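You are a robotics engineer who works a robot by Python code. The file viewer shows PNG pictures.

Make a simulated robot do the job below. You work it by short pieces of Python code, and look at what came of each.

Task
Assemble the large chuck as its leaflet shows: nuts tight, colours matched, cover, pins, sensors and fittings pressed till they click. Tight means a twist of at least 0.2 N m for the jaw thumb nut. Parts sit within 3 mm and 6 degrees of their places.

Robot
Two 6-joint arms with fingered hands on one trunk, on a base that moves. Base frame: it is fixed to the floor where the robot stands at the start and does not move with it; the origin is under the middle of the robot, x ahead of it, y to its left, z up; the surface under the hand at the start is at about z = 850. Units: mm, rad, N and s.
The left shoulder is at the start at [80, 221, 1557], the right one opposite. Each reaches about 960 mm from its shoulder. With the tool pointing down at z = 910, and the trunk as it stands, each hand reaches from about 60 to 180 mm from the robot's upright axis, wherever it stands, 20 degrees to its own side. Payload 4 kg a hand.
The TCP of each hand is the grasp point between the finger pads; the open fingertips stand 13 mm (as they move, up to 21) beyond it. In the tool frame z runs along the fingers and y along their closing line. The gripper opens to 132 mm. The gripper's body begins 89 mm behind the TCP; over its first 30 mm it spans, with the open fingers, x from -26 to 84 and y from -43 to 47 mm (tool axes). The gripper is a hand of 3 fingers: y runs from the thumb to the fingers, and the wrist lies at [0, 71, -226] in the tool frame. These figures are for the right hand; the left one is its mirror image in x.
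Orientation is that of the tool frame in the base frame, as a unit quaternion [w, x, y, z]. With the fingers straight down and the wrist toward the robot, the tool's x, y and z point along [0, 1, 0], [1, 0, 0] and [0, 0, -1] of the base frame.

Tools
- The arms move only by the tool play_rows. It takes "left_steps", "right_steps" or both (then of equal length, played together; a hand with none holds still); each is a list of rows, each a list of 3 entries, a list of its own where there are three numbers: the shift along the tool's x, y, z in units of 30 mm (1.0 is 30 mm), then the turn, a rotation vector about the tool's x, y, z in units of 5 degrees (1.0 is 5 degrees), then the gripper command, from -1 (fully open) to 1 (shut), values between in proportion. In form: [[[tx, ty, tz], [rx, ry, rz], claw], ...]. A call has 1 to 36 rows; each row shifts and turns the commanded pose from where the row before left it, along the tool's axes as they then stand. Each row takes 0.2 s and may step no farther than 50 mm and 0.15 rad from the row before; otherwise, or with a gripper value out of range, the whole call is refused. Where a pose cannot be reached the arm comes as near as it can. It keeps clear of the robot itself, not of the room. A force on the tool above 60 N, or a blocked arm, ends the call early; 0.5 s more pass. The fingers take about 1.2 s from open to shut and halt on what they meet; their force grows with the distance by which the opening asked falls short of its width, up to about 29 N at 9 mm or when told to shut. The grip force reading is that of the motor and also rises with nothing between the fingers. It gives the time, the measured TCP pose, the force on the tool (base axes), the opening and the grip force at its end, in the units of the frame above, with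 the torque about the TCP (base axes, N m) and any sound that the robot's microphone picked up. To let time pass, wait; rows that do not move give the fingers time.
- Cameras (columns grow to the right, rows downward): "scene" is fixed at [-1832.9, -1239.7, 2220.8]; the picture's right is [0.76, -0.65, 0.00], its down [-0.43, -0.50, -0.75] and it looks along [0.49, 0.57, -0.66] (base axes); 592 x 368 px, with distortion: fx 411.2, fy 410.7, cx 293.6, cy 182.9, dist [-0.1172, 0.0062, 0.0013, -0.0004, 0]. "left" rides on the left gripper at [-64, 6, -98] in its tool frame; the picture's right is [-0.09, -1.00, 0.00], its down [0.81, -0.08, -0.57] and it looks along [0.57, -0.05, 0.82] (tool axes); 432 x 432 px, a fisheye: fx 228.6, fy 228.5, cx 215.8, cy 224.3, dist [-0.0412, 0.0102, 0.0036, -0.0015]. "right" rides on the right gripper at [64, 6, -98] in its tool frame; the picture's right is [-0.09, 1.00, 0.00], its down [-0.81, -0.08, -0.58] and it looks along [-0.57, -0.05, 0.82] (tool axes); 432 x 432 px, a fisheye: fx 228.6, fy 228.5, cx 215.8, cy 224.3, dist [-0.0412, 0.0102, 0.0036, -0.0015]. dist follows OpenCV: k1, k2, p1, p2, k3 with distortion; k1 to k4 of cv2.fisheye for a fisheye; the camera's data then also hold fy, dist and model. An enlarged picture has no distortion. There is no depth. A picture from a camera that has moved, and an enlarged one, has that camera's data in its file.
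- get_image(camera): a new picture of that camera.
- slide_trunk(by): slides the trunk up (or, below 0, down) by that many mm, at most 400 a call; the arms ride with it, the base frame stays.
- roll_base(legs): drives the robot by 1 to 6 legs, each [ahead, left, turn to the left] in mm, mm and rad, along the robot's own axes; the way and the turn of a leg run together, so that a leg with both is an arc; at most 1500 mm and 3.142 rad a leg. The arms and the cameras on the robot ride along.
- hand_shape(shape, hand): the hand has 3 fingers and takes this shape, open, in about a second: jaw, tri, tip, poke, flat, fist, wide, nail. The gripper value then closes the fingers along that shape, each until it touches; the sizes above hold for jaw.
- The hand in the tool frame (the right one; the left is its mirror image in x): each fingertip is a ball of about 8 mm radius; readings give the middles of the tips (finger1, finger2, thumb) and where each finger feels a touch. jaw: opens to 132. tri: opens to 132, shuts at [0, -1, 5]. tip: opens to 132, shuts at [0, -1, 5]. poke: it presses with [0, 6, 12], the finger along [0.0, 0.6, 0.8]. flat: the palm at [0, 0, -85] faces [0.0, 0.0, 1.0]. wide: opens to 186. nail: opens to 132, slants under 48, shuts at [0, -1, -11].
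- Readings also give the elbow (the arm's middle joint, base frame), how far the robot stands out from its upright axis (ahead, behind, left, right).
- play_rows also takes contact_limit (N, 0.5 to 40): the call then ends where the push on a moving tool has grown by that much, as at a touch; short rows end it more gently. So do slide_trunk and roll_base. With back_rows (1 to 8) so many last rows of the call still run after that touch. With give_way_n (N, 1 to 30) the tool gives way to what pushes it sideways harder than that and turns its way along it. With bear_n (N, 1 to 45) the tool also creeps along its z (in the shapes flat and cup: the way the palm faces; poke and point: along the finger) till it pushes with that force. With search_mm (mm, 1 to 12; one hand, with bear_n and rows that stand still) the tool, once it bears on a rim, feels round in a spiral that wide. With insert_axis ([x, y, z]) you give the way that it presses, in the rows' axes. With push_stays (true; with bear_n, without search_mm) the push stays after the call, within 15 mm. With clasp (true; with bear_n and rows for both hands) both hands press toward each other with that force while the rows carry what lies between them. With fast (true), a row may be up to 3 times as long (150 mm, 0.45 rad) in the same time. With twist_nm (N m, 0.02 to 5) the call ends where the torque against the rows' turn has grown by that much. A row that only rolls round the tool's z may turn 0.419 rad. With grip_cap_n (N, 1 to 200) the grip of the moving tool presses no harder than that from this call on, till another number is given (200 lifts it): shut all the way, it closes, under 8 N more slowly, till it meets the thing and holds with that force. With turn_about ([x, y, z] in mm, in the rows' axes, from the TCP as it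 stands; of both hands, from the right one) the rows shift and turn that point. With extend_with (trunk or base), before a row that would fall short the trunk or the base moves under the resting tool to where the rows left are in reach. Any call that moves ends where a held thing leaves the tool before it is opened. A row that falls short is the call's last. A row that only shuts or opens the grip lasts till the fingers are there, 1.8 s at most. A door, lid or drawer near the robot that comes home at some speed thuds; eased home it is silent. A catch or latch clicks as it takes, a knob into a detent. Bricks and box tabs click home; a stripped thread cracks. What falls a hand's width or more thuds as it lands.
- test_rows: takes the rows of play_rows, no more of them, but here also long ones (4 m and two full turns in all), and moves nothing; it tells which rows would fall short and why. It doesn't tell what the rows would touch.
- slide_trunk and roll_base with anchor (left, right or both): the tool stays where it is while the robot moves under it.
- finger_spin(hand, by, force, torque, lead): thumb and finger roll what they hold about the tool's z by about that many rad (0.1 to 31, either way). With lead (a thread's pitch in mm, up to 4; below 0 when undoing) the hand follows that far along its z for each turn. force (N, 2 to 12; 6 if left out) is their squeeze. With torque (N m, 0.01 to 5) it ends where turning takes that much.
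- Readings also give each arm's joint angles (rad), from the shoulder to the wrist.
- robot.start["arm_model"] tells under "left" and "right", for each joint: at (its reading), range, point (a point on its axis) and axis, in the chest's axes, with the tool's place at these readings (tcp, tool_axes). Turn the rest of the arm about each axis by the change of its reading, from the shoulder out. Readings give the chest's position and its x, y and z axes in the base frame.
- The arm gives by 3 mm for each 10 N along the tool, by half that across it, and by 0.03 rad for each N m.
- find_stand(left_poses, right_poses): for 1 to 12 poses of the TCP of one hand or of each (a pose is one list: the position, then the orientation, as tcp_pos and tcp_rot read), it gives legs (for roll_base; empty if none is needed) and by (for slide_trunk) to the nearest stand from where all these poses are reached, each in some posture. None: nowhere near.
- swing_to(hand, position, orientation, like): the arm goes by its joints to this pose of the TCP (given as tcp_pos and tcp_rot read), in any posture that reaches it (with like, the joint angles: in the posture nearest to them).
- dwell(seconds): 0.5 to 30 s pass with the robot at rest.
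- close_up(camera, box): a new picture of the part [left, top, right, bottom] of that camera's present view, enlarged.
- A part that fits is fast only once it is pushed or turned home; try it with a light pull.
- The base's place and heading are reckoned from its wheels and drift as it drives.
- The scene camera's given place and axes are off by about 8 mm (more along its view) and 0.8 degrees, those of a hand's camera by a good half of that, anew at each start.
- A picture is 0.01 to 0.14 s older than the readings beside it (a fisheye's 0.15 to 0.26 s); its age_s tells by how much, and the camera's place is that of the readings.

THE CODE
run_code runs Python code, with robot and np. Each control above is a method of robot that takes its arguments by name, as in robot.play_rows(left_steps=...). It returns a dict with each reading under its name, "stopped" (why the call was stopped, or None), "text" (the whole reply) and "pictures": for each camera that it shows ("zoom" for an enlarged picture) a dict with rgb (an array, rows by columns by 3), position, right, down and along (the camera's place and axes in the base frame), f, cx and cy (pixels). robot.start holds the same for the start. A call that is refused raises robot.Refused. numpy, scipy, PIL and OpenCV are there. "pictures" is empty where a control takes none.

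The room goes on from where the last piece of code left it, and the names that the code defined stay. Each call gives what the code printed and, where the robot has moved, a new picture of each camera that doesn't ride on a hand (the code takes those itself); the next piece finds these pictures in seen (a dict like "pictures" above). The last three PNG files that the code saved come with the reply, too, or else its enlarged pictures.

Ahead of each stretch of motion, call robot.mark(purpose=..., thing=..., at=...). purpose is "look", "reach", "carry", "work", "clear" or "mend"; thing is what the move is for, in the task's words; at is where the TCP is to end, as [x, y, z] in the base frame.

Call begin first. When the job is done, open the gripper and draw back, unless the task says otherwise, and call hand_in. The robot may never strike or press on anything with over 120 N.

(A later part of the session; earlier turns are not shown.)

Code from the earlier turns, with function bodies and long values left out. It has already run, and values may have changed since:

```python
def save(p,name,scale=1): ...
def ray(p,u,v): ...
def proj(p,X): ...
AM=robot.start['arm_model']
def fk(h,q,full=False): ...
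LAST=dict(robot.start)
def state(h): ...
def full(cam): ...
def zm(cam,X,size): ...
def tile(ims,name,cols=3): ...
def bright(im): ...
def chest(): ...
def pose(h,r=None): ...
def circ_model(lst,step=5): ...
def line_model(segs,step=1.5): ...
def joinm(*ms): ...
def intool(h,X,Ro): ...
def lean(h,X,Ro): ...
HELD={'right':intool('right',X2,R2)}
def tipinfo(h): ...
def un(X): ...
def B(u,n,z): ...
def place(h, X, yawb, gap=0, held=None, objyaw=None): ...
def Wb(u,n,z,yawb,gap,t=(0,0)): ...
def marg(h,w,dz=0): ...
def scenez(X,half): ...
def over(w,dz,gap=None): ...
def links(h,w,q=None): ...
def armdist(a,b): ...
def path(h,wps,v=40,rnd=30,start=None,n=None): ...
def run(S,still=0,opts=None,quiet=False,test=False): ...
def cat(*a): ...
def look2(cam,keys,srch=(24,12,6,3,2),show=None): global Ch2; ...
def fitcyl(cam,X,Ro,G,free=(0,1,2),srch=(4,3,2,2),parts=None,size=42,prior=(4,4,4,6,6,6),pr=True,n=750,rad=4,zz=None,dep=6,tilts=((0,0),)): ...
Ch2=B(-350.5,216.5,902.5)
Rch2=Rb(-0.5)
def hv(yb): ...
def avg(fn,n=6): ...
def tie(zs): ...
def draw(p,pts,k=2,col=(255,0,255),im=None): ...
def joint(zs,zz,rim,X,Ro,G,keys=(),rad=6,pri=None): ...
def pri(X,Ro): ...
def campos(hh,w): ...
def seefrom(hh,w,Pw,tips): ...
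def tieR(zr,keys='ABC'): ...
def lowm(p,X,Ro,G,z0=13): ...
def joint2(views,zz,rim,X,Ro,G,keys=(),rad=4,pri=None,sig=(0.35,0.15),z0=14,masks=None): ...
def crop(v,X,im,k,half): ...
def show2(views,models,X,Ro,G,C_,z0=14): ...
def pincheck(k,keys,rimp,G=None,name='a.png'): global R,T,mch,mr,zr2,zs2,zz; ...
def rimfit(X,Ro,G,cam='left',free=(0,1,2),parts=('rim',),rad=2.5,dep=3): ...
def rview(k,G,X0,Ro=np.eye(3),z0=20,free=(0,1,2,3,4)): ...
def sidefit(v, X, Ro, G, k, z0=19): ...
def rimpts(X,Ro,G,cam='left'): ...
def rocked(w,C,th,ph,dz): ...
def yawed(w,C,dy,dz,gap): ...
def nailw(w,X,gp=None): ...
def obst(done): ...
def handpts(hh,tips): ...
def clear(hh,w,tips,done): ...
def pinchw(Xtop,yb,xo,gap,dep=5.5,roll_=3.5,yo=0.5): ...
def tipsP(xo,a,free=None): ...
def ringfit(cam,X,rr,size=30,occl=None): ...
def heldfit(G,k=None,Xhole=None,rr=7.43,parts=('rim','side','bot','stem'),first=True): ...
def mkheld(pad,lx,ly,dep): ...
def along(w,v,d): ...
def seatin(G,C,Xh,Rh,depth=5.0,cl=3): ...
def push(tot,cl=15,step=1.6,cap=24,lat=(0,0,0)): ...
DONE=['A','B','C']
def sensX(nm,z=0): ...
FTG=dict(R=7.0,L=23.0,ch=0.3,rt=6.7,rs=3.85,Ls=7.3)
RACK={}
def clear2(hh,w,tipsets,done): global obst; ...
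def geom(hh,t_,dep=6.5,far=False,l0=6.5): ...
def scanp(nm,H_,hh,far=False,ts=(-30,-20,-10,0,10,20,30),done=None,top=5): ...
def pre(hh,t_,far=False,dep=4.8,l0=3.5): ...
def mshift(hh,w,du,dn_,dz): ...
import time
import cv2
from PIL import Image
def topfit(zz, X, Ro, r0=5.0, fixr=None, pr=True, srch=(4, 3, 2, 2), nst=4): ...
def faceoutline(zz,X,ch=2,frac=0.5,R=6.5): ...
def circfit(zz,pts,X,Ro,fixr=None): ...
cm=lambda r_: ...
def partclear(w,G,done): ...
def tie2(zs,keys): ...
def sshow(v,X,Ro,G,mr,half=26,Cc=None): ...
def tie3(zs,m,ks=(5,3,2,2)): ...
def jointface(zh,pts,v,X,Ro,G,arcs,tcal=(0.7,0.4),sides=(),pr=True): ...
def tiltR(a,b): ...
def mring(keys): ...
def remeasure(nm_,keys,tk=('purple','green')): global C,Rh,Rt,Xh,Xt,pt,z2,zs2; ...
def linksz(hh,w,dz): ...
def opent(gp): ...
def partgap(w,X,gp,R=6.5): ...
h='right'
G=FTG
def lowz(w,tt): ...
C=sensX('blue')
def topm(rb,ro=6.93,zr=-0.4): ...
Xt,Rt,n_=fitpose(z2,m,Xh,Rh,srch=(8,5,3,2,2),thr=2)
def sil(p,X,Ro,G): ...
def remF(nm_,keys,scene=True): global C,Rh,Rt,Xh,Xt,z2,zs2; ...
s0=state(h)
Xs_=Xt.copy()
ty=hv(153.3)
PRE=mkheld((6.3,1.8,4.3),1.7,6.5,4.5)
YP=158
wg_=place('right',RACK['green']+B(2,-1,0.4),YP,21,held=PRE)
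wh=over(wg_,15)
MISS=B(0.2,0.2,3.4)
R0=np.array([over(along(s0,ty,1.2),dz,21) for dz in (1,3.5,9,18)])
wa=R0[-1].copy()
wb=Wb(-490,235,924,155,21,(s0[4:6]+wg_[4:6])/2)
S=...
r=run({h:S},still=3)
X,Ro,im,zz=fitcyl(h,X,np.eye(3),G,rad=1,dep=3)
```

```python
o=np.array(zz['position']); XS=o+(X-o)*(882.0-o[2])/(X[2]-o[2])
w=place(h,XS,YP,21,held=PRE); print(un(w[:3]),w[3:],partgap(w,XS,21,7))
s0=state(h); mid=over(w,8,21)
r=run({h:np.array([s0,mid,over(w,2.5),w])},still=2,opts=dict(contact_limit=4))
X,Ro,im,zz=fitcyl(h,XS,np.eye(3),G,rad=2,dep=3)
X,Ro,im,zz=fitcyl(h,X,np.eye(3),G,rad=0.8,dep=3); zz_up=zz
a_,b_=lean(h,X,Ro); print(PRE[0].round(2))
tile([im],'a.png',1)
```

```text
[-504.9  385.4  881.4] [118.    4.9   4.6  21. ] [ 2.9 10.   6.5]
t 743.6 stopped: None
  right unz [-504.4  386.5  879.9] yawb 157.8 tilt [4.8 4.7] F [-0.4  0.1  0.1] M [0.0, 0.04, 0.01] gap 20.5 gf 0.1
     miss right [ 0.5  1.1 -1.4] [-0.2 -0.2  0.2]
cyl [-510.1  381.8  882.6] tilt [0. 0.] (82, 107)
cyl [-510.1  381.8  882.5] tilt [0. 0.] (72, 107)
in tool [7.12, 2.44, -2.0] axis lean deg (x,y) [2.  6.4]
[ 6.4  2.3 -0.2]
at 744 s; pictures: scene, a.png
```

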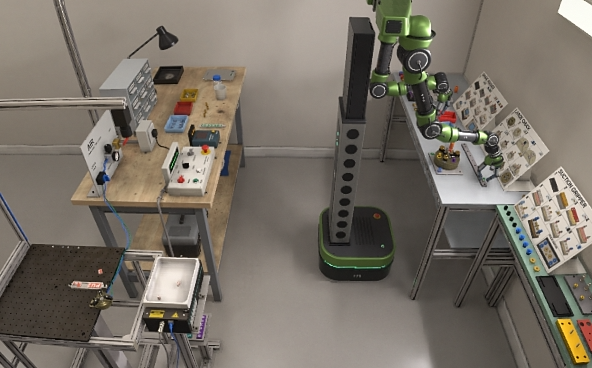

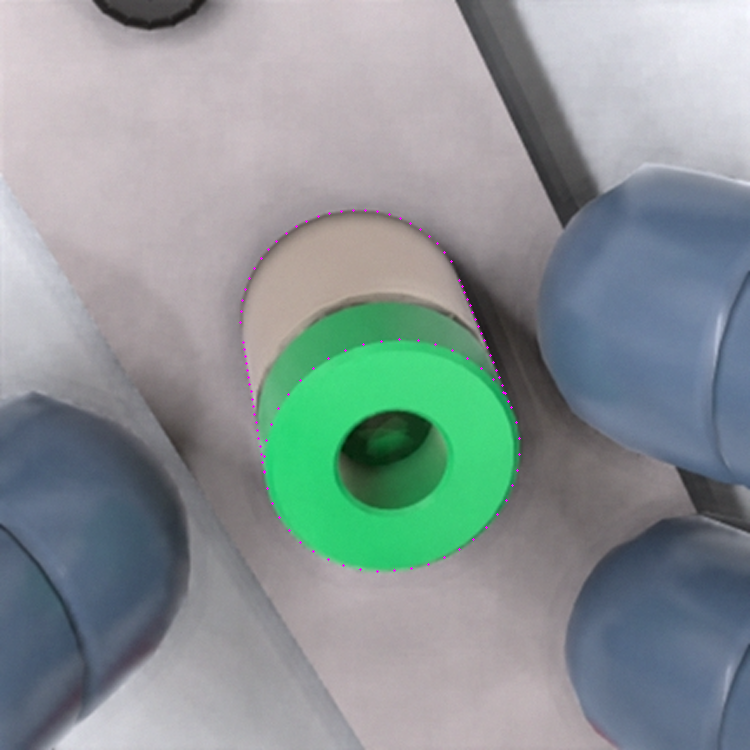

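```python
XS=X.copy(); s0=state(h); w=over(s0,1.4); w2=over(w,0,0)
r=run({h:np.array([s0,w,w2,w2,w2,w2])},opts=dict(grip_cap_n=10)); tipinfo(h)
HELD[h]=mkheld((6.2,2.8,4.3),2,9,4.8)
Xh,Rh,_,im=heldfit(G,parts=('rim','side','bot'))
Xh,Rh,_,im=heldfit(G,parts=('rim','side','bot'),first=False)
print('moved',un(Xh-XS), 'base',un(Xh-Rh[:,2]*G['L']-(XS-[0,0,G['L']])))
tile([im],'a.png',1)
C=sensX('green'); tc=np.array(LAST[h+'_fingertips']); tsets=(tc,(tc+opent(20))/2,opent(20))
for yb in (184,188,192,196,200):
    w=place(h,C+[0,0,G['L']],yb); print(yb,w[4:6].round(1),[clear(h,w,tt,DONE) for tt in tsets[::2]],[lowz(w,tt) for tt in tsets[::2]],marg(h,w)[0],marg(h,over(w,100))[0],round(armdist(links('right',w),links('left',state('left')))))
```

```text
t 745.4 stopped: None
  right unz [-504.7  386.3  881.7] yawb 157.8 tilt [4.9 4.7] F [-0.   0.2  0.2] M [0.0, 0.04, 0.0] gap 4.2 gf 10.0
     tips [[11.6, 14.1, 5.5], [-12.9, 2.4, 2.3], [0.0, -7.8, 3.1]] touch [[9.9, 9.1, 5.6], None, [4.3, -3.7, 3.4]]
     miss right [-0.3 -0.2  0.4] [-0.   0.2 -0.1]
centres z [878.2 879.3 877.7]
  touch 0 [ -41.9 -631.1  877.5] dist 5.3 down 8 deg
  touch 2 [ -30.9 -640.   878. ] dist 5.9 down -3 deg
cyl [-510.9  379.6  883. ] tilt [-2.7 -5.8] (43, 75)
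in tool [8.23, 4.0, -0.62] axis lean deg (x,y) [ 6.5 10.8]
cyl [-511.1  379.6  883.5] tilt [-2.7 -5.7] (56, 79)
in tool [8.44, 4.03, -1.06] axis lean deg (x,y) [ 6.5 10.7]
moved [-0.9 -2.2  1. ] base [-0.  -0.3  1.2]
184 [ 1.  12.6] [(15.6, 'body'), (14.5, 'body')] [0.5, -2.1] 0.66 0.53 179
188 [ 0.2 12.6] [(18.3, 'body'), (17.1, 'body')] [0.5, -2.1] 0.59 0.47 180
192 [-0.7 12.6] [(20.5, 'body'), (19.7, 'body')] [0.5, -2.1] 0.52 0.41 182
196 [-1.6 12.5] [(20.4, 'body'), (22.2, 'body')] [0.5, -2.1] 0.45 0.34 184
200 [-2.5 12.4] [(19.5, 'body'), (21.2, 'body')] [0.5, -2.1] 0.37 0.27 185
at 745 s; pictures: scene, a.png
```

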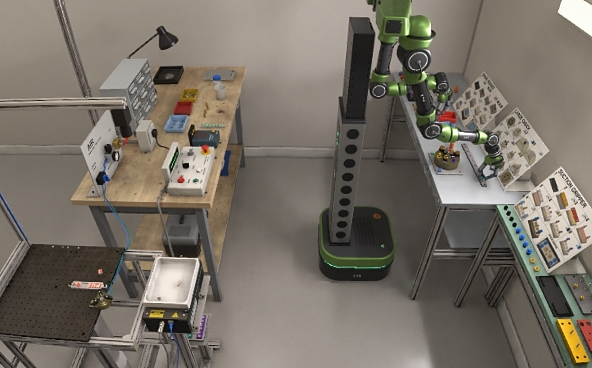

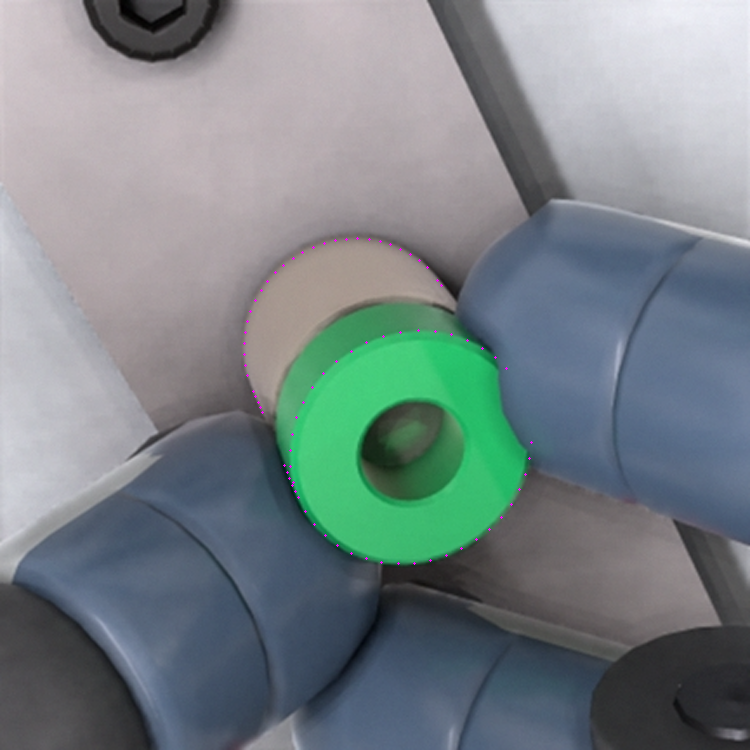

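```python
s0=state(h); s0[6]=0; YB=191
wt=place(h,C+[0,0,G['L']+G['Ls']+8],YB); print(un(wt[:3]),wt[3:])
l1,l2,l3=[along(s0,Rh[:,2],d_) for d_ in (2.5,7,14)]
wa=l3.copy(); wa[2]=925
wb=place(h,B(-415,290,998),162); wb2=place(h,B(-330,212,1000),174); wc=place(h,C+B(10,-6,128),186); wd=place(h,C+B(6,-4,G['L']+G['Ls']+36),YB)
S=cat(np.array([s0,l1,l2,l3]),path(h,[wa,wb,wb2,wc,wd,over(wt,12)],v=32,rnd=20,start=l3),np.array([over(wt,12),over(wt,4),wt]))
for s in S: print(un(s[:3]),s[3:].round(1),clear(h,s,tsets[0],DONE),partclear(s,G,DONE),marg(h,s)[0],round(armdist(links('right',s),links('left',state('left')))))
run({h:S},still=3,test=True)
```

```text
[-262.   167.4  892.8] [151.   -0.5  12.6   0. ]
[-504.7  386.3  881.7] [117.8   4.9   4.7   0. ] (99, None) (99, None) 0.46 412
[-504.9  386.1  884.2] [117.8   4.9   4.7   0. ] (99, None) (99, None) 0.45 412
[-505.1  385.6  888.7] [117.8   4.9   4.7   0. ] (99, None) (99, None) 0.45 411
[-505.4  384.9  895.6] [117.8   4.9   4.7   0. ] (99, None) (99, None) 0.44 411
[-505.3  384.9  912.3] [117.8   4.9   4.7   0. ] (99, None) (99, None) 0.42 409
[-491.8  372.4  934.9] [118.4   5.    5.6   0. ] (99, None) (99, None) 0.41 395
[-472.   354.3  949.2] [119.2   5.2   7.    0. ] (99, None) (99, None) 0.41 375
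[-452.2  336.2  963.5] [120.1   5.3   8.3   0. ] (85.9, 'body') (89.8, 'body') 0.42 353
[-432.4  318.   977.9] [120.9   5.5   9.7   0. ] (70.3, 'nutA') (74.6, 'body') 0.44 329
[-412.2  299.6  991.2] [122.    5.6  10.9   0. ] (55.7, 'nutA') (62.8, 'nutA') 0.45 304
[-390.2  279.3  995.7] [124.5   5.2  11.5   0. ] (45.6, 'nutA') (45.3, 'nutA') 0.45 277
[-367.8  258.6  996.2] [127.6   4.5  11.7   0. ] (31.2, 'pinA') (28.1, 'pinA') 0.46 251
[-345.5  238.   996.7] [130.8   3.9  12.    0. ] (27.5, 'pinA') (19.7, 'pinA') 0.48 226
[-322.9  217.6  996.6] [134.    3.2  12.2   0. ] (29.7, 'pinB') (19.6, 'pinB') 0.49 202
[-299.3  198.7  993.5] [137.9   2.4  12.4   0. ] (33.6, 'pinB') (26.5, 'pinB') 0.5 180
[-275.4  180.2  989.5] [142.    1.5  12.5   0. ] (38.6, 'nutB') (30.2, 'nutB') 0.51 159
[-254.7  163.9  977.8] [146.3   0.5  12.6   0. ] (45.1, 'nutB') (41.1, 'nutB') 0.52 141
[-254.4  162.9  947.6] [148.9  -0.   12.6   0. ] (36.7, 'nutB') (35.2, 'nutB') 0.51 146
[-257.6  164.6  917.5] [150.9  -0.5  12.6   0. ] (28.8, 'body') (26.2, 'body') 0.5 159
[-262.   167.4  904.8] [151.   -0.5  12.6   0. ] (21.4, 'body') (21.0, 'body') 0.5 168
[-262.   167.4  896.8] [151.   -0.5  12.6   0. ] (20.1, 'body') (21.0, 'body') 0.51 172
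[-262.   167.4  892.8] [151.   -0.5  12.6   0. ] (20.0, 'body') (21.0, 'body') 0.52 174
24 every row is in reach
right fingertips at the last pose, as now bent (base frame): [[-60.0, -311.0, 891.0], [-37.0, -296.0, 890.0], [-34.0, -311.0, 888.0]]
right [0.46, 0.45, 0.45, 0.44, 0.42, 0.41, 0.41, 0.42, 0.44, 0.45, 0.45, 0.46, 0.48, 0.49, 0.5, 0.51, 0.52, 0.51, 0.5, 0.5, 0.51, 0.52, 0.52, 0.52, 0.52]
at 745 s; pictures: scene
```

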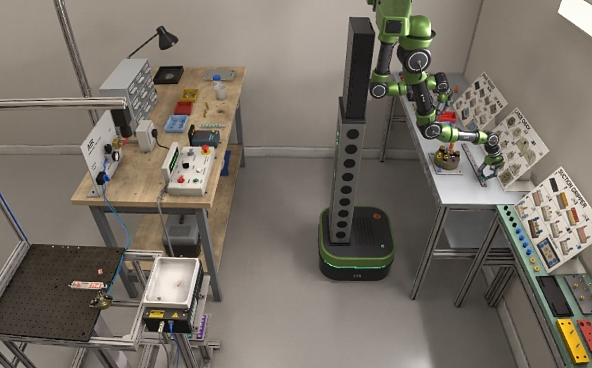

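```python
wc=place(h,C+B(1,-7,128),188); wd=place(h,C+B(2,-4,G['L']+G['Ls']+36),YB)
S=cat(np.array([s0,l1,l2,l3]),path(h,[wa,wb,wb2,wc,wd,over(wt,12)],v=31,rnd=20,start=l3),np.array([over(wt,12),over(wt,4),wt]))
cl_=min(clear(h,s,tsets[0],DONE) for s in S); pc_=min(partclear(s,G,DONE) for s in S); ad=min(round(armdist(links('right',s),links('left',state('left')))) for s in S); print(cl_,pc_,ad)
assert cl_[0]>15 and pc_[0]>15 and ad>=145
robot.mark(purpose='carry',thing='green fitting',at=[float(v) for v in place(h,C+[0,0,G['L']],YB)[:3]])
r=run({h:S},still=3); tipinfo(h)
look2(h,['green'],srch=(30,16,8,4,2),show='b.png') if False else None
Xh,Rh,Cy,im=heldfit(G,Xhole=C,rr=12,parts=('rim','side','bot'))
tile([im,cv2.resize(bright(full(h)['rgb']),(750,750))],'a.png',2)
```

```text
(20.0, 'body') (19.6, 'pinA') 150
t 750.6 stopped: stopped in row 24 (right hand): the held thing left the tool; the commanded pose is now the measured one
  right unz [-260.   167.7  894.2] yawb 191.1 tilt [-0.2 12.6] F [-0.1  0.2 -0.2] M [0.0, 0.0, -0.02] gap 0.0 gf 9.9
     miss right [2.  0.3 1.4] [ 0.1  0.3 -0.1]
centres z [893.8 890.7 891.5]
Traceback (most recent call last):
  File "code373", line 8, in <module>
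    Xh,Rh,Cy,im=heldfit(G,Xhole=C,rr=12,parts=('rim','side','bot'))
                ~~~~~~~^^^^^^^^^^^^^^^^^^^^^^^^^^^^^^^^^^^^^^^^^^^^
  File "code292", line 11, in heldfit
    Xh,Rh,im,_=fitcyl(h,Xh,Rh,G,free=range(5),rad=0.8,dep=3,tilts=TL1,zz=zz,parts=parts); HELD[h]=lean(h,Xh,Rh)
               ~~~~~~^^^^^^^^^^^^^^^^^^^^^^^^^^^^^^^^^^^^^^^^^^^^^^^^^^^^^^^^^^^^^^^^^^^
  File "code256", line 8, in fitcyl
    X1=X+d*dd; X1,s=coarse(zz,cylm(zz,X1,R1,G,parts),X1,R1,rad,step=0.15 if len(tilts)==1 else 0.2)
                    ~~~~~~^^^^^^^^^^^^^^^^^^^^^^^^^^^^^^^^^^^^^^^^^^^^^^^^^^^^^^^^^^^^^^^^^^^^^^^^^
  File "code255", line 5, in coarse
    q=(uv[None]+d[:,None]).astype(np.float32); Gx=cv2.remap(gx,q[...,0],q[...,1],cv2.INTER_LINEAR); Gy=cv2.remap(gy,q[...,0],q[...,1],cv2.INTER_LINEAR)
                                                  ~~~~~~~~~^^^^^^^^^^^^^^^^^^^^^^^^^^^^^^^^^^^^^^^
cv2.error: OpenCV(4.12.0) /io/opencv/modules/imgproc/src/imgwarp.cpp:1703: error: (-215:Assertion failed) !_map1.empty() in function 'remap'
at 751 s; pictures: scene, 2417_zoom.png
```

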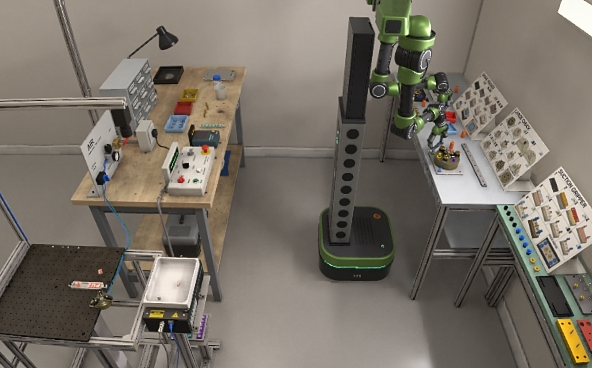

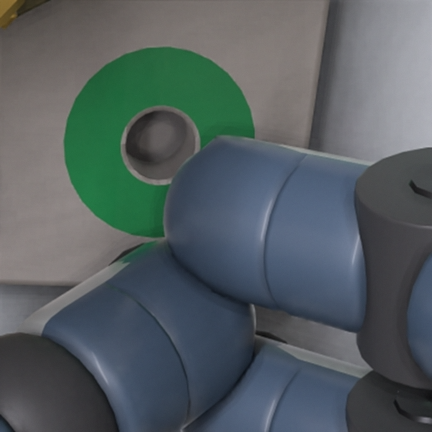

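```python
print(r['text'][:900]); print(r.get('heard'))
zs=scenez(C+B(-20,20,10),28)
ims=[cv2.resize(bright(full('right')['rgb']),(790,790),interpolation=cv2.INTER_CUBIC),cv2.resize(bright(full('left')['rgb']),(790,790),interpolation=cv2.INTER_CUBIC)]
Image.fromarray(np.hstack(ims)).save('a.png'); save(zs,'b.png',2)
save(robot.get_image(camera='scene')['pictures']['scene'],'c.png',2)
```

```text
time_s: 750.6
left_tcp_pos: [149.5, -196.4, 999.7]
left_tcp_rot: [-0.002, -0.658, 0.753, 0.003]
left_wrist_force: [0.1, -0.6, 0.1]
left_mean force: [-0.4, 0.62, -0.17]
left_ft_torque: [-0.02, 0.01, 0.0]
left_finger_gap: 16.3
left_finger_force: 0.1
left_shape: tip
left_fingertips: [[-11.5, 16.7, 5.2], [12.1, 15.7, 5.1], [0.2, -17.3, 4.3]]
left_joint angles: [-0.03, -0.194, 0.0, 2.032, -0.389, -1.262, -2.531]
left_elbow: [-173.1, 42.6, 1172.0]
right_tcp_pos: [-40.9, -305.7, 892.2]
right_tcp_rot: [-0.096, -0.505, 0.856, 0.055]
right_wrist_force: [-0.1, 0.1, 0.8]
right_mean force: [0.03, -0.21, -0.18]
right_ft_torque: [0.0, 0.0, -0.02]
right_finger_gap: 0.0
right_finger_force: 9.9
right_shape: tip
right_fingertips: [[12.4, 4.2, 2.6], [-11.5, 3.4, 3.0], [-0.3, -3.7, 2.0]]
right_joint angles: [-0.829, 0.012, 0.0, 1.534, -0.394, -1.197, -2.477]
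right_elbow: [-391.2, -312.1, 1173.7]
right joints
None
at 751 s; pictures: a.png, b.png, c.png
```

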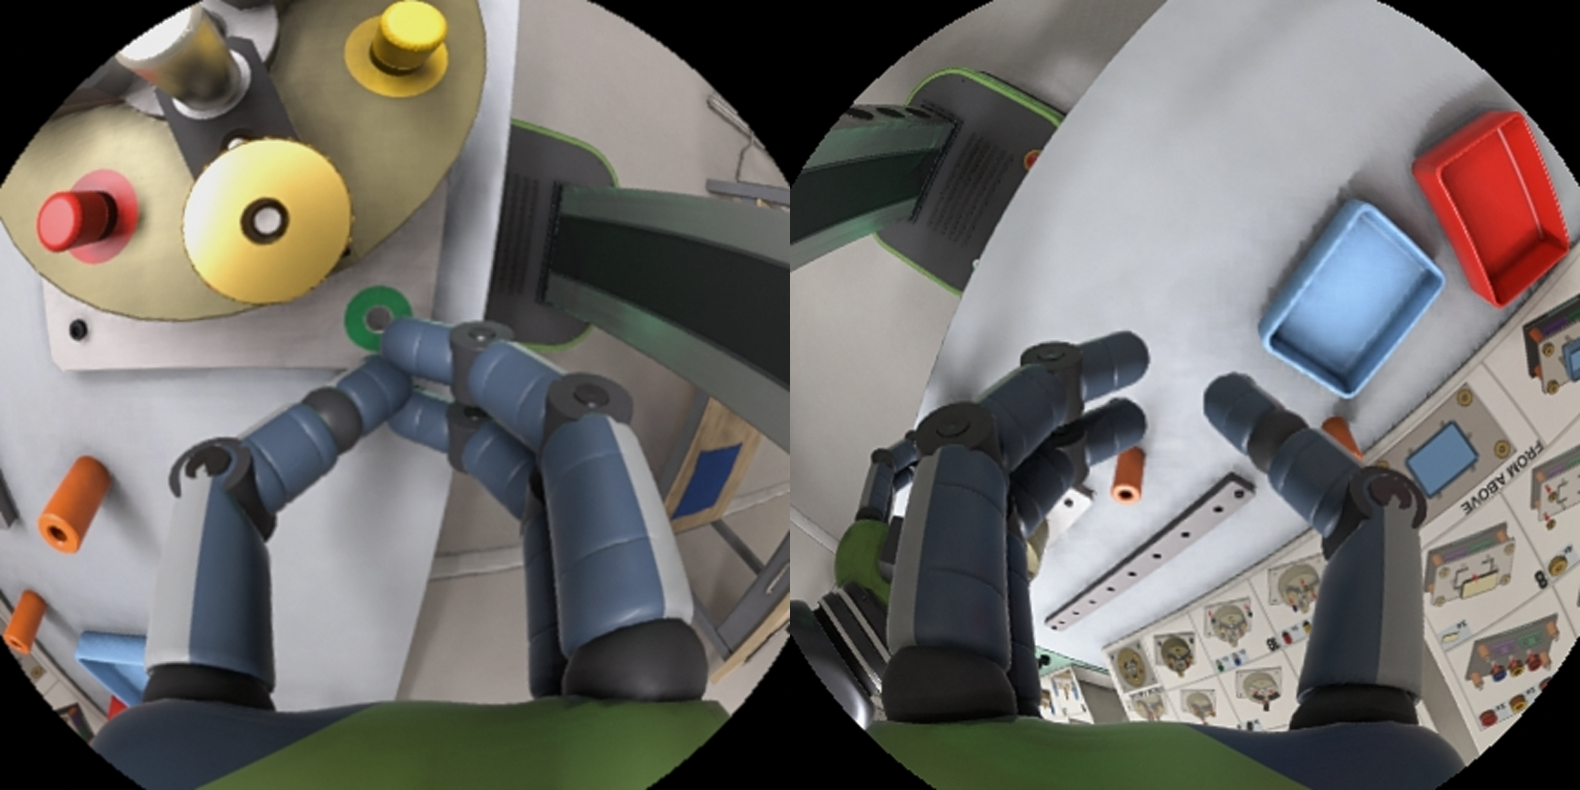

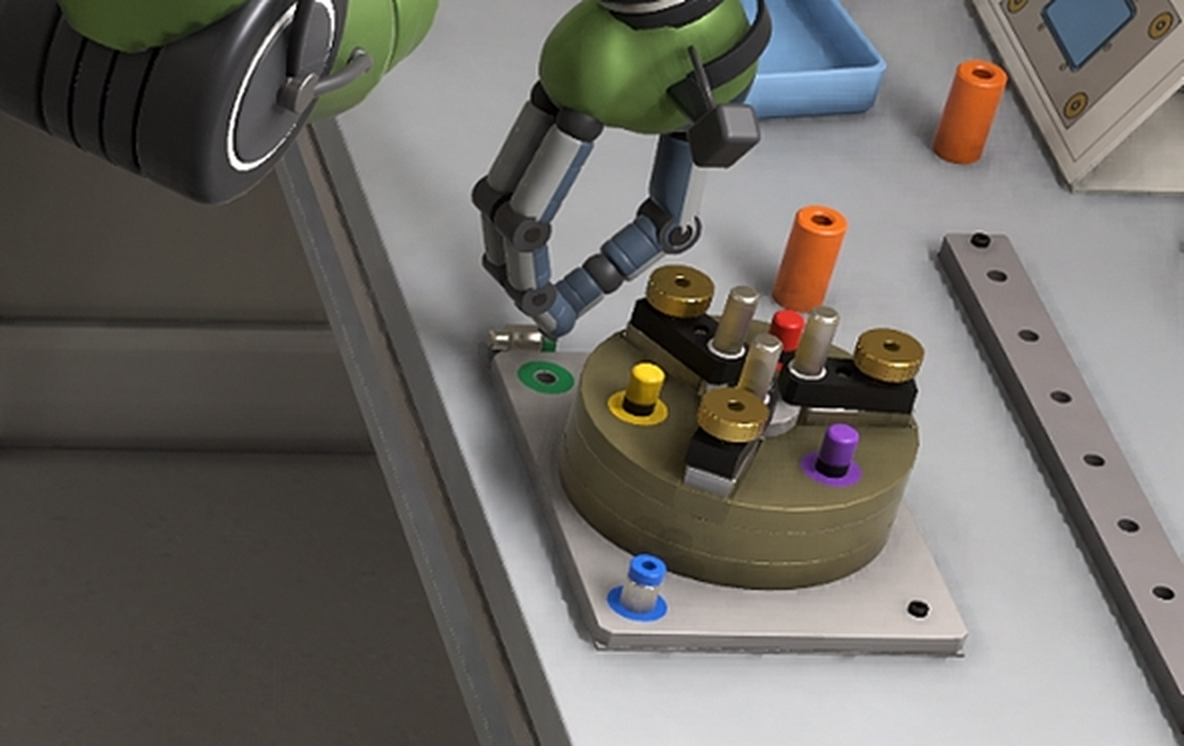

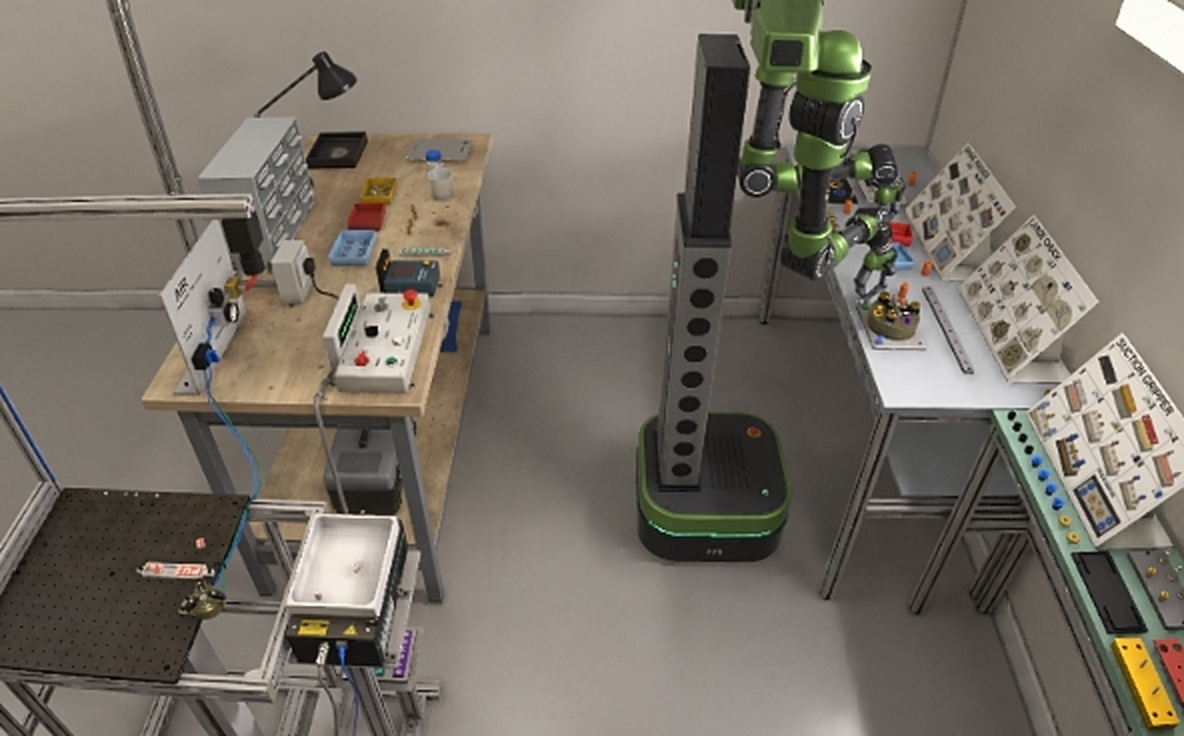

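```python
look2(h,['green','red','yellow'],srch=(24,12,6,3,2)); C=sensX('green'); print(un(C))
zs=avg(lambda:scenez(C+B(15,0,5),6),6); zs2,_=tie2(zs,['green']); zs2=tie3(zs2,mring(['green']))
vb=dict(zs2); vb['rgb']=bright(zs2['rgb']); k=6; raw=cv2.resize(vb['rgb'],None,fx=k,fy=k,interpolation=cv2.INTER_CUBIC)
a=crop(vb,C+B(18,-4,4),raw,k,32)
zl=zm('left',C+B(25,-5,0),70); zr=zm('right',C+B(22,-5,0),70)
tile([cv2.resize(a,(530,530)),cv2.resize(bright(zl['rgb']),(530,530)),cv2.resize(bright(zr['rgb']),(530,530))],'a.png',3)
```

```text
chuck [-348.9  223.4  903.8] (42, 405)
[-270.1  168.1  860.6]
tie n 45 rms 0.21
at 751 s; pictures: a.png
```

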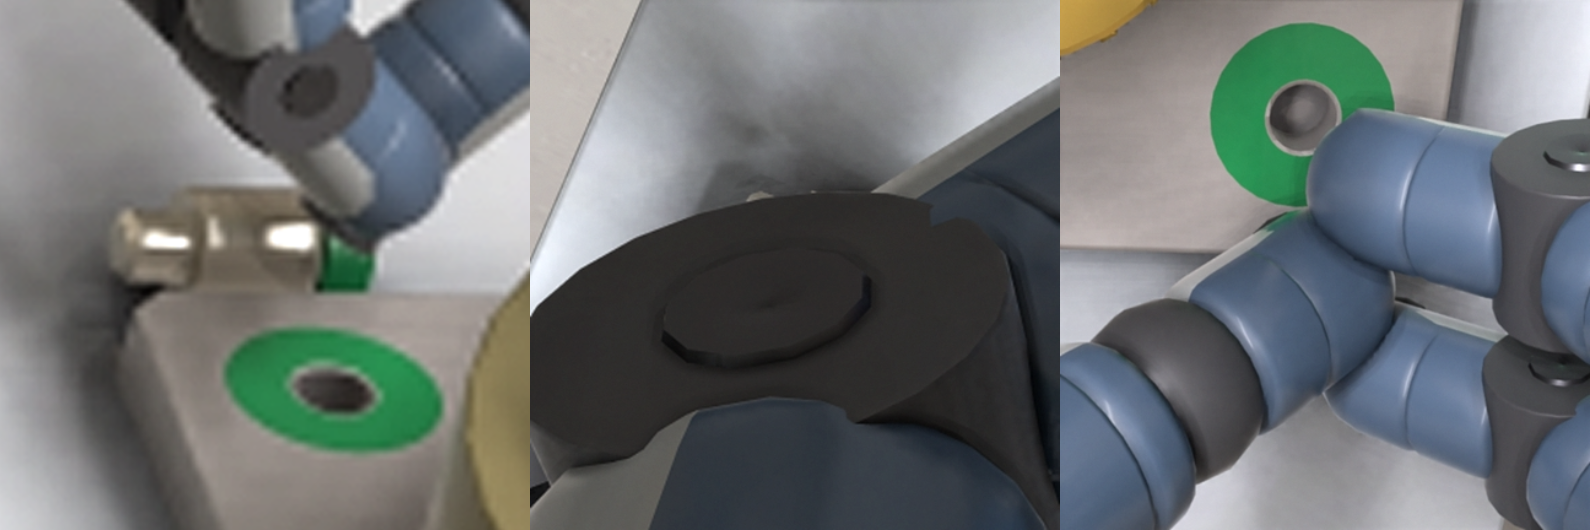

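```python
ZBn=C[2]-9.2
def lyingR(yaw):
    ax=hv(yaw); x=np.array([0,0,1.]); return np.stack([x,np.cross(ax,x),ax],1)   # object z (toward the collar) along heading yaw
def lym(p,X,Ro,G=FTG):
    c=Ro.T@(np.array(p['position'])-X); al=np.degrees(np.arctan2(c[1],c[0])); ms=[]
    for s in (-1,1):
        e=np.array([np.cos(np.radians(al+s*89)),np.sin(np.radians(al+s*89)),0]); ms.append(line_model([(e*7-[0,0,0.5],e*7-[0,0,19.3])],1.0)); ms.append(line_model([(e*3.85-[0,0,22],e*3.85-[0,0,26])],1.0))
    for rr,z_ in ((7,0),(7,-5.6),(7,-19.8),(3.5,-27.1)): ms.append(circ_model([(rr,z_,(al-80,al+81))],10))
    return joinm(*ms)
Cc=C+B(18,-4,4); u0,v0=proj(vb,Cc)[0]; s_=32*vb['f']/np.linalg.norm(Cc-vb['position'])
def bp(px,py,z):
    o,d=ray(vb,u0+(px/530-0.5)*2*s_,v0+(py/530-0.5)*2*s_); return o+d*(z-o[2])/d[2]
pa=bp(122,243,ZBn+7); pb=bp(355,244,ZBn+7); print(un(pa),un(pb),np.linalg.norm(pa-pb))
d_=un(pb-pa); yl=np.degrees(np.arctan2(d_[0],d_[1])); print('yaw',yl, 'plate edge',un(bp(250,294,C[2])),un(bp(450,296,C[2])),'front',un(bp(160,420,C[2])))
Rl=lyingR(yl); Xl=pa+Rl[:,2]*27.1
im=draw(vb,Xl+lym(vb,Xl,Rl)[0]@Rl.T,6,(0,255,0)); im=draw(vb,Ch2+mring(['green'])[0]@Rch2.T,6,(255,0,255),im)
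tile([a,crop(vb,Cc,im,6,32)],'a.png',2); print(un(Xl))
```

```text
[-239.5  152.2  858.4] [-239.1  179.   858.4] 26.836014171519643
yaw 0.8238080577670427 plate edge [-252.1  163.2  860.6] [-252.   186.1  860.6] front [-276.6  146.9  860.6]
[-239.1  179.3  858.4]
at 751 s; pictures: a.png
```

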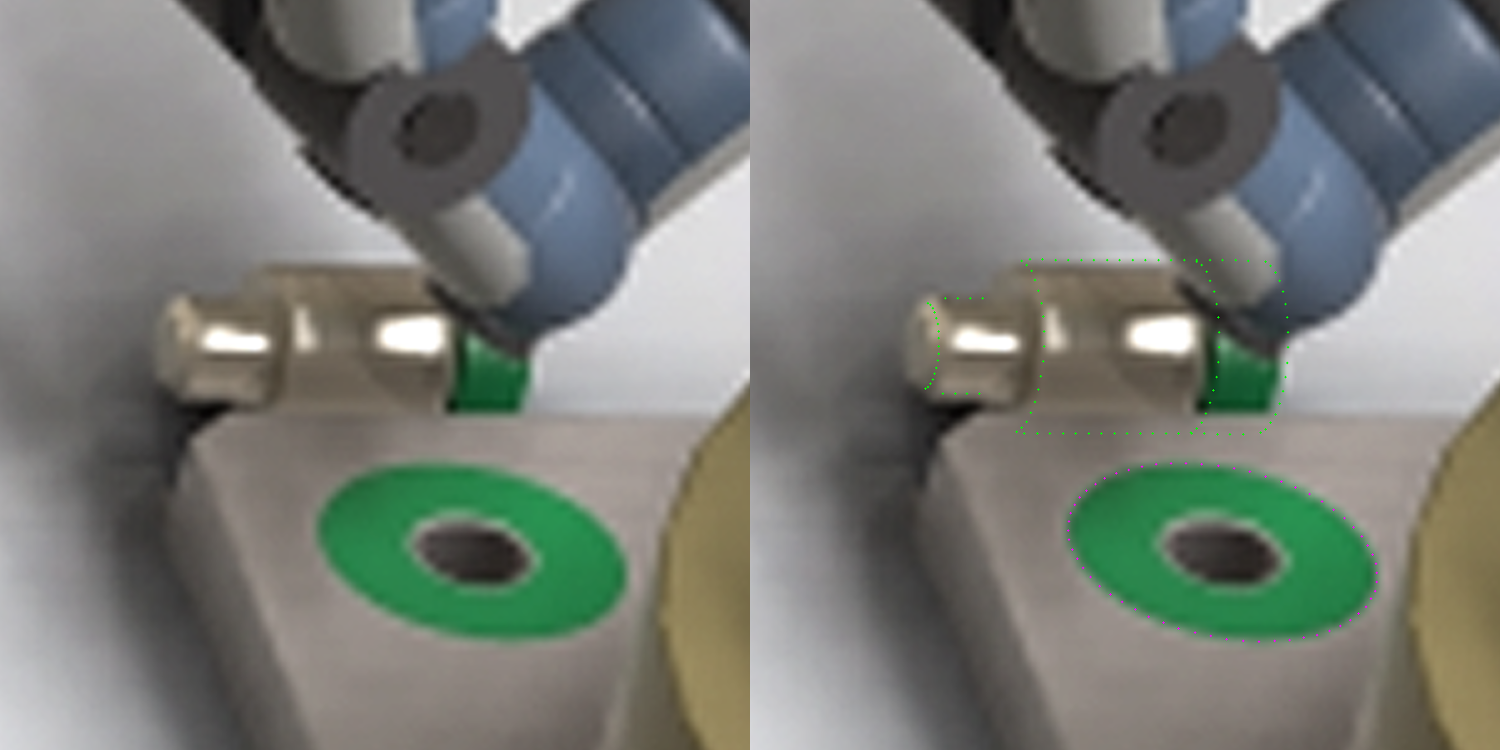

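```python
for hh in ('left','right'):
    print(hh,[np.round(r_,2).tolist() for r_ in AM[hh]['range']],np.round(AM[hh]['axis'],2).tolist(),LAST[hh+'_joint angles'])
print(LAST['trunk travel left (down, up)'],LAST['stands out'],LAST['robot x, y, heading'])
zs=scenez(C+B(40,-10,0),28); zs3,_=tie2(zs,['green']); 
im=draw(zs3,np.array([B(u_,n_,ZBn) for u_ in range(-400,0,20) for n_ in (100,110,120,130)]),2,(255,0,0)); Image.fromarray(im).save('a.png')
```

```text
left [[-1.87, 1.87], [-1.15, 2.16], [0.0, 0.0], [0.03, 2.57], [-2.86, 2.86], [-2.01, 2.01], [-3.0, 3.0]] [[-0.0, -0.0, 1.0], [0.0, -1.0, -0.0], [0.0, 0.0, 0.0], [0.0, -1.0, -0.0], [-0.97, -0.0, 0.24], [0.0, -1.0, -0.0], [0.64, -0.0, 0.77]] [-0.03, -0.194, 0.0, 2.032, -0.389, -1.262, -2.531]
right [[-1.87, 1.87], [-1.15, 2.16], [0.0, 0.0], [0.03, 2.57], [-2.86, 2.86], [-2.01, 2.01], [-3.0, 3.0]] [[0.0, 0.0, -1.0], [0.22, -0.98, 0.0], [0.0, 0.0, 0.0], [0.22, -0.98, 0.0], [0.95, 0.21, -0.22], [0.18, -0.97, -0.15], [-0.64, 0.0, -0.77]] [-0.829, 0.012, 0.0, 1.534, -0.394, -1.197, -2.477]
[-801.0, 39.0] [502.0, 290.0, 327.0, 321.0] [-352.0, -98.1, -0.707]
at 751 s; pictures: a.png
```

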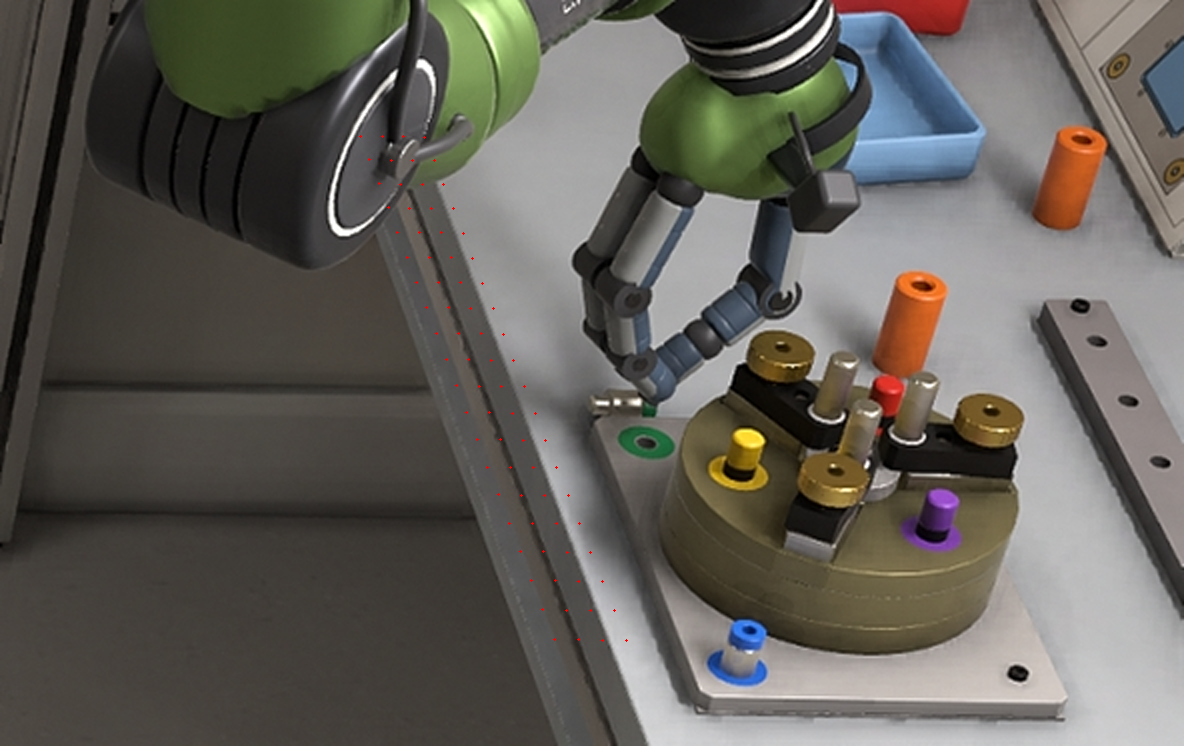

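```python
def rv(a,t):
    K=np.array([[0,-a[2],a[1]],[a[2],0,-a[0]],[-a[1],a[0],0]]); return np.eye(3)+np.sin(t)*K+(1-np.cos(t))*K@K
def cr(a,b): return np.array([a[1]*b[2]-a[2]*b[1],a[2]*b[0]-a[0]*b[2],a[0]*b[1]-a[1]*b[0]])
def pk1(a,p,q):
    p=p-a*(a@p); q=q-a*(a@q); return np.arctan2(a@cr(p,q),p@q)
ARM={}
for hh in ('left','right'):
    m=AM[hh]; ax=np.array(m['axis'],float); pt=np.array(m['point'],float); at=np.array(m['at'],float)
    # exact axes from the zero posture of the numeric model
    t0,R0_,pts0,axs0=fk(hh,at,True); A_=axs0/np.linalg.norm(axs0,axis=1,keepdims=True)
    ARM[hh]=dict(A=A_,P=pts0,at=at,R0=R0_,t0=t0,wt=R0_.T@(pts0[4]-t0),rg=np.array(m['range'],float)); print(ARM[hh]['wt'].round(1))
wrap=lambda x:(x+np.pi)%(2*np.pi)-np.pi
def aik(hh,T,R,dz=0,sh=np.zeros(3)):
    c,Rc=chest(); c=c+[0,0,dz]+sh; T=Rc.T@(T-c); R=Rc.T@R; M=ARM[hh]; A,P,at,rg=M['A'],M['P'],M['at'],M['rg']
    Wp=T+R@M['wt']; S_,E_,W_=P[1],P[2],P[4]; l1=np.linalg.norm(E_-S_); l2=np.linalg.norm(W_-E_); d=np.linalg.norm(Wp-S_)
    if d>l1+l2-2: return []
    b0=pk1(A[2],E_-S_,W_-E_); b=np.arccos(np.clip((d*d-l1*l1-l2*l2)/(2*l1*l2),-1,1))*np.sign(b0); d3=b-b0
    W1=E_+rv(A[2],d3)@(W_-E_); out=[]
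    fw=cr(A[1],np.array([0,0,1.])); fw/=np.linalg.norm(fw); fw*=np.sign(fw@(W_-S_))
    for sg in (1,-1):
        d0=pk1(A[0],fw*sg,Wp-S_); Q0=rv(A[0],d0); d1=pk1(A[1],W1-S_,Q0.T@(Wp-S_)); Q=Q0@rv(A[1],d1)@rv(A[2],d3)
        Rw=Q.T@R@M['R0'].T; a4,a5,a6=A[3],A[4],A[5]; v=Rw@a6
        cang=np.arccos(np.clip(a4@v,-1,1)); e0=pk1(a5,a4,a6)
        for s5 in (1,-1):
            d5=s5*cang-e0; Q5=rv(a5,d5); d4=pk1(a4,Q5@a6,v); Q4=rv(a4,d4); d6=pk1(a6,a5,(Q4@Q5).T@Rw@a5)
            q=wrap(at+np.array([d0,d1,0,d3,d4,d5,d6])); q[2]=0; mg_=min(min(q[j]-rg[j,0],rg[j,1]-q[j]) for j in (0,1,3,4,5,6))
            out.append((mg_,q,S_,c+Rc@(S_+Q0@rv(A[1],d1)@(E_-S_)),c+Rc@Wp))
    return sorted(out,key=lambda o:-o[0])
for hh in ('left','right'):
    T,R=pose(hh); print([(round(o[0],2),o[1].round(2).tolist()) for o in aik(hh,T,R)[:2]],LAST[hh+'_joint angles'])
t_=time.time(); [aik('left',*pose('left')) for i in range(100)]; print(time.time()-t_)
```

```text
[   0.1   70.7 -225.6]
[   0.1   70.8 -225.6]
[(np.float64(0.47), [-0.03, -0.18, 0.0, 2.02, -0.39, -1.26, -2.53]), (np.float64(0.11), [-0.03, -0.18, 0.0, 2.02, 2.75, 1.26, 0.61])] [-0.03, -0.194, 0.0, 2.032, -0.389, -1.262, -2.531]
[(np.float64(0.52), [-0.82, 0.03, 0.0, 1.52, -0.39, -1.2, -2.49]), (np.float64(0.11), [-0.82, 0.03, 0.0, 1.52, 2.75, 1.2, 0.66])] [-0.829, 0.012, 0.0, 1.534, -0.394, -1.197, -2.477]
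1.051335334777832
at 751 s; pictures: none, as the robot has not moved
```

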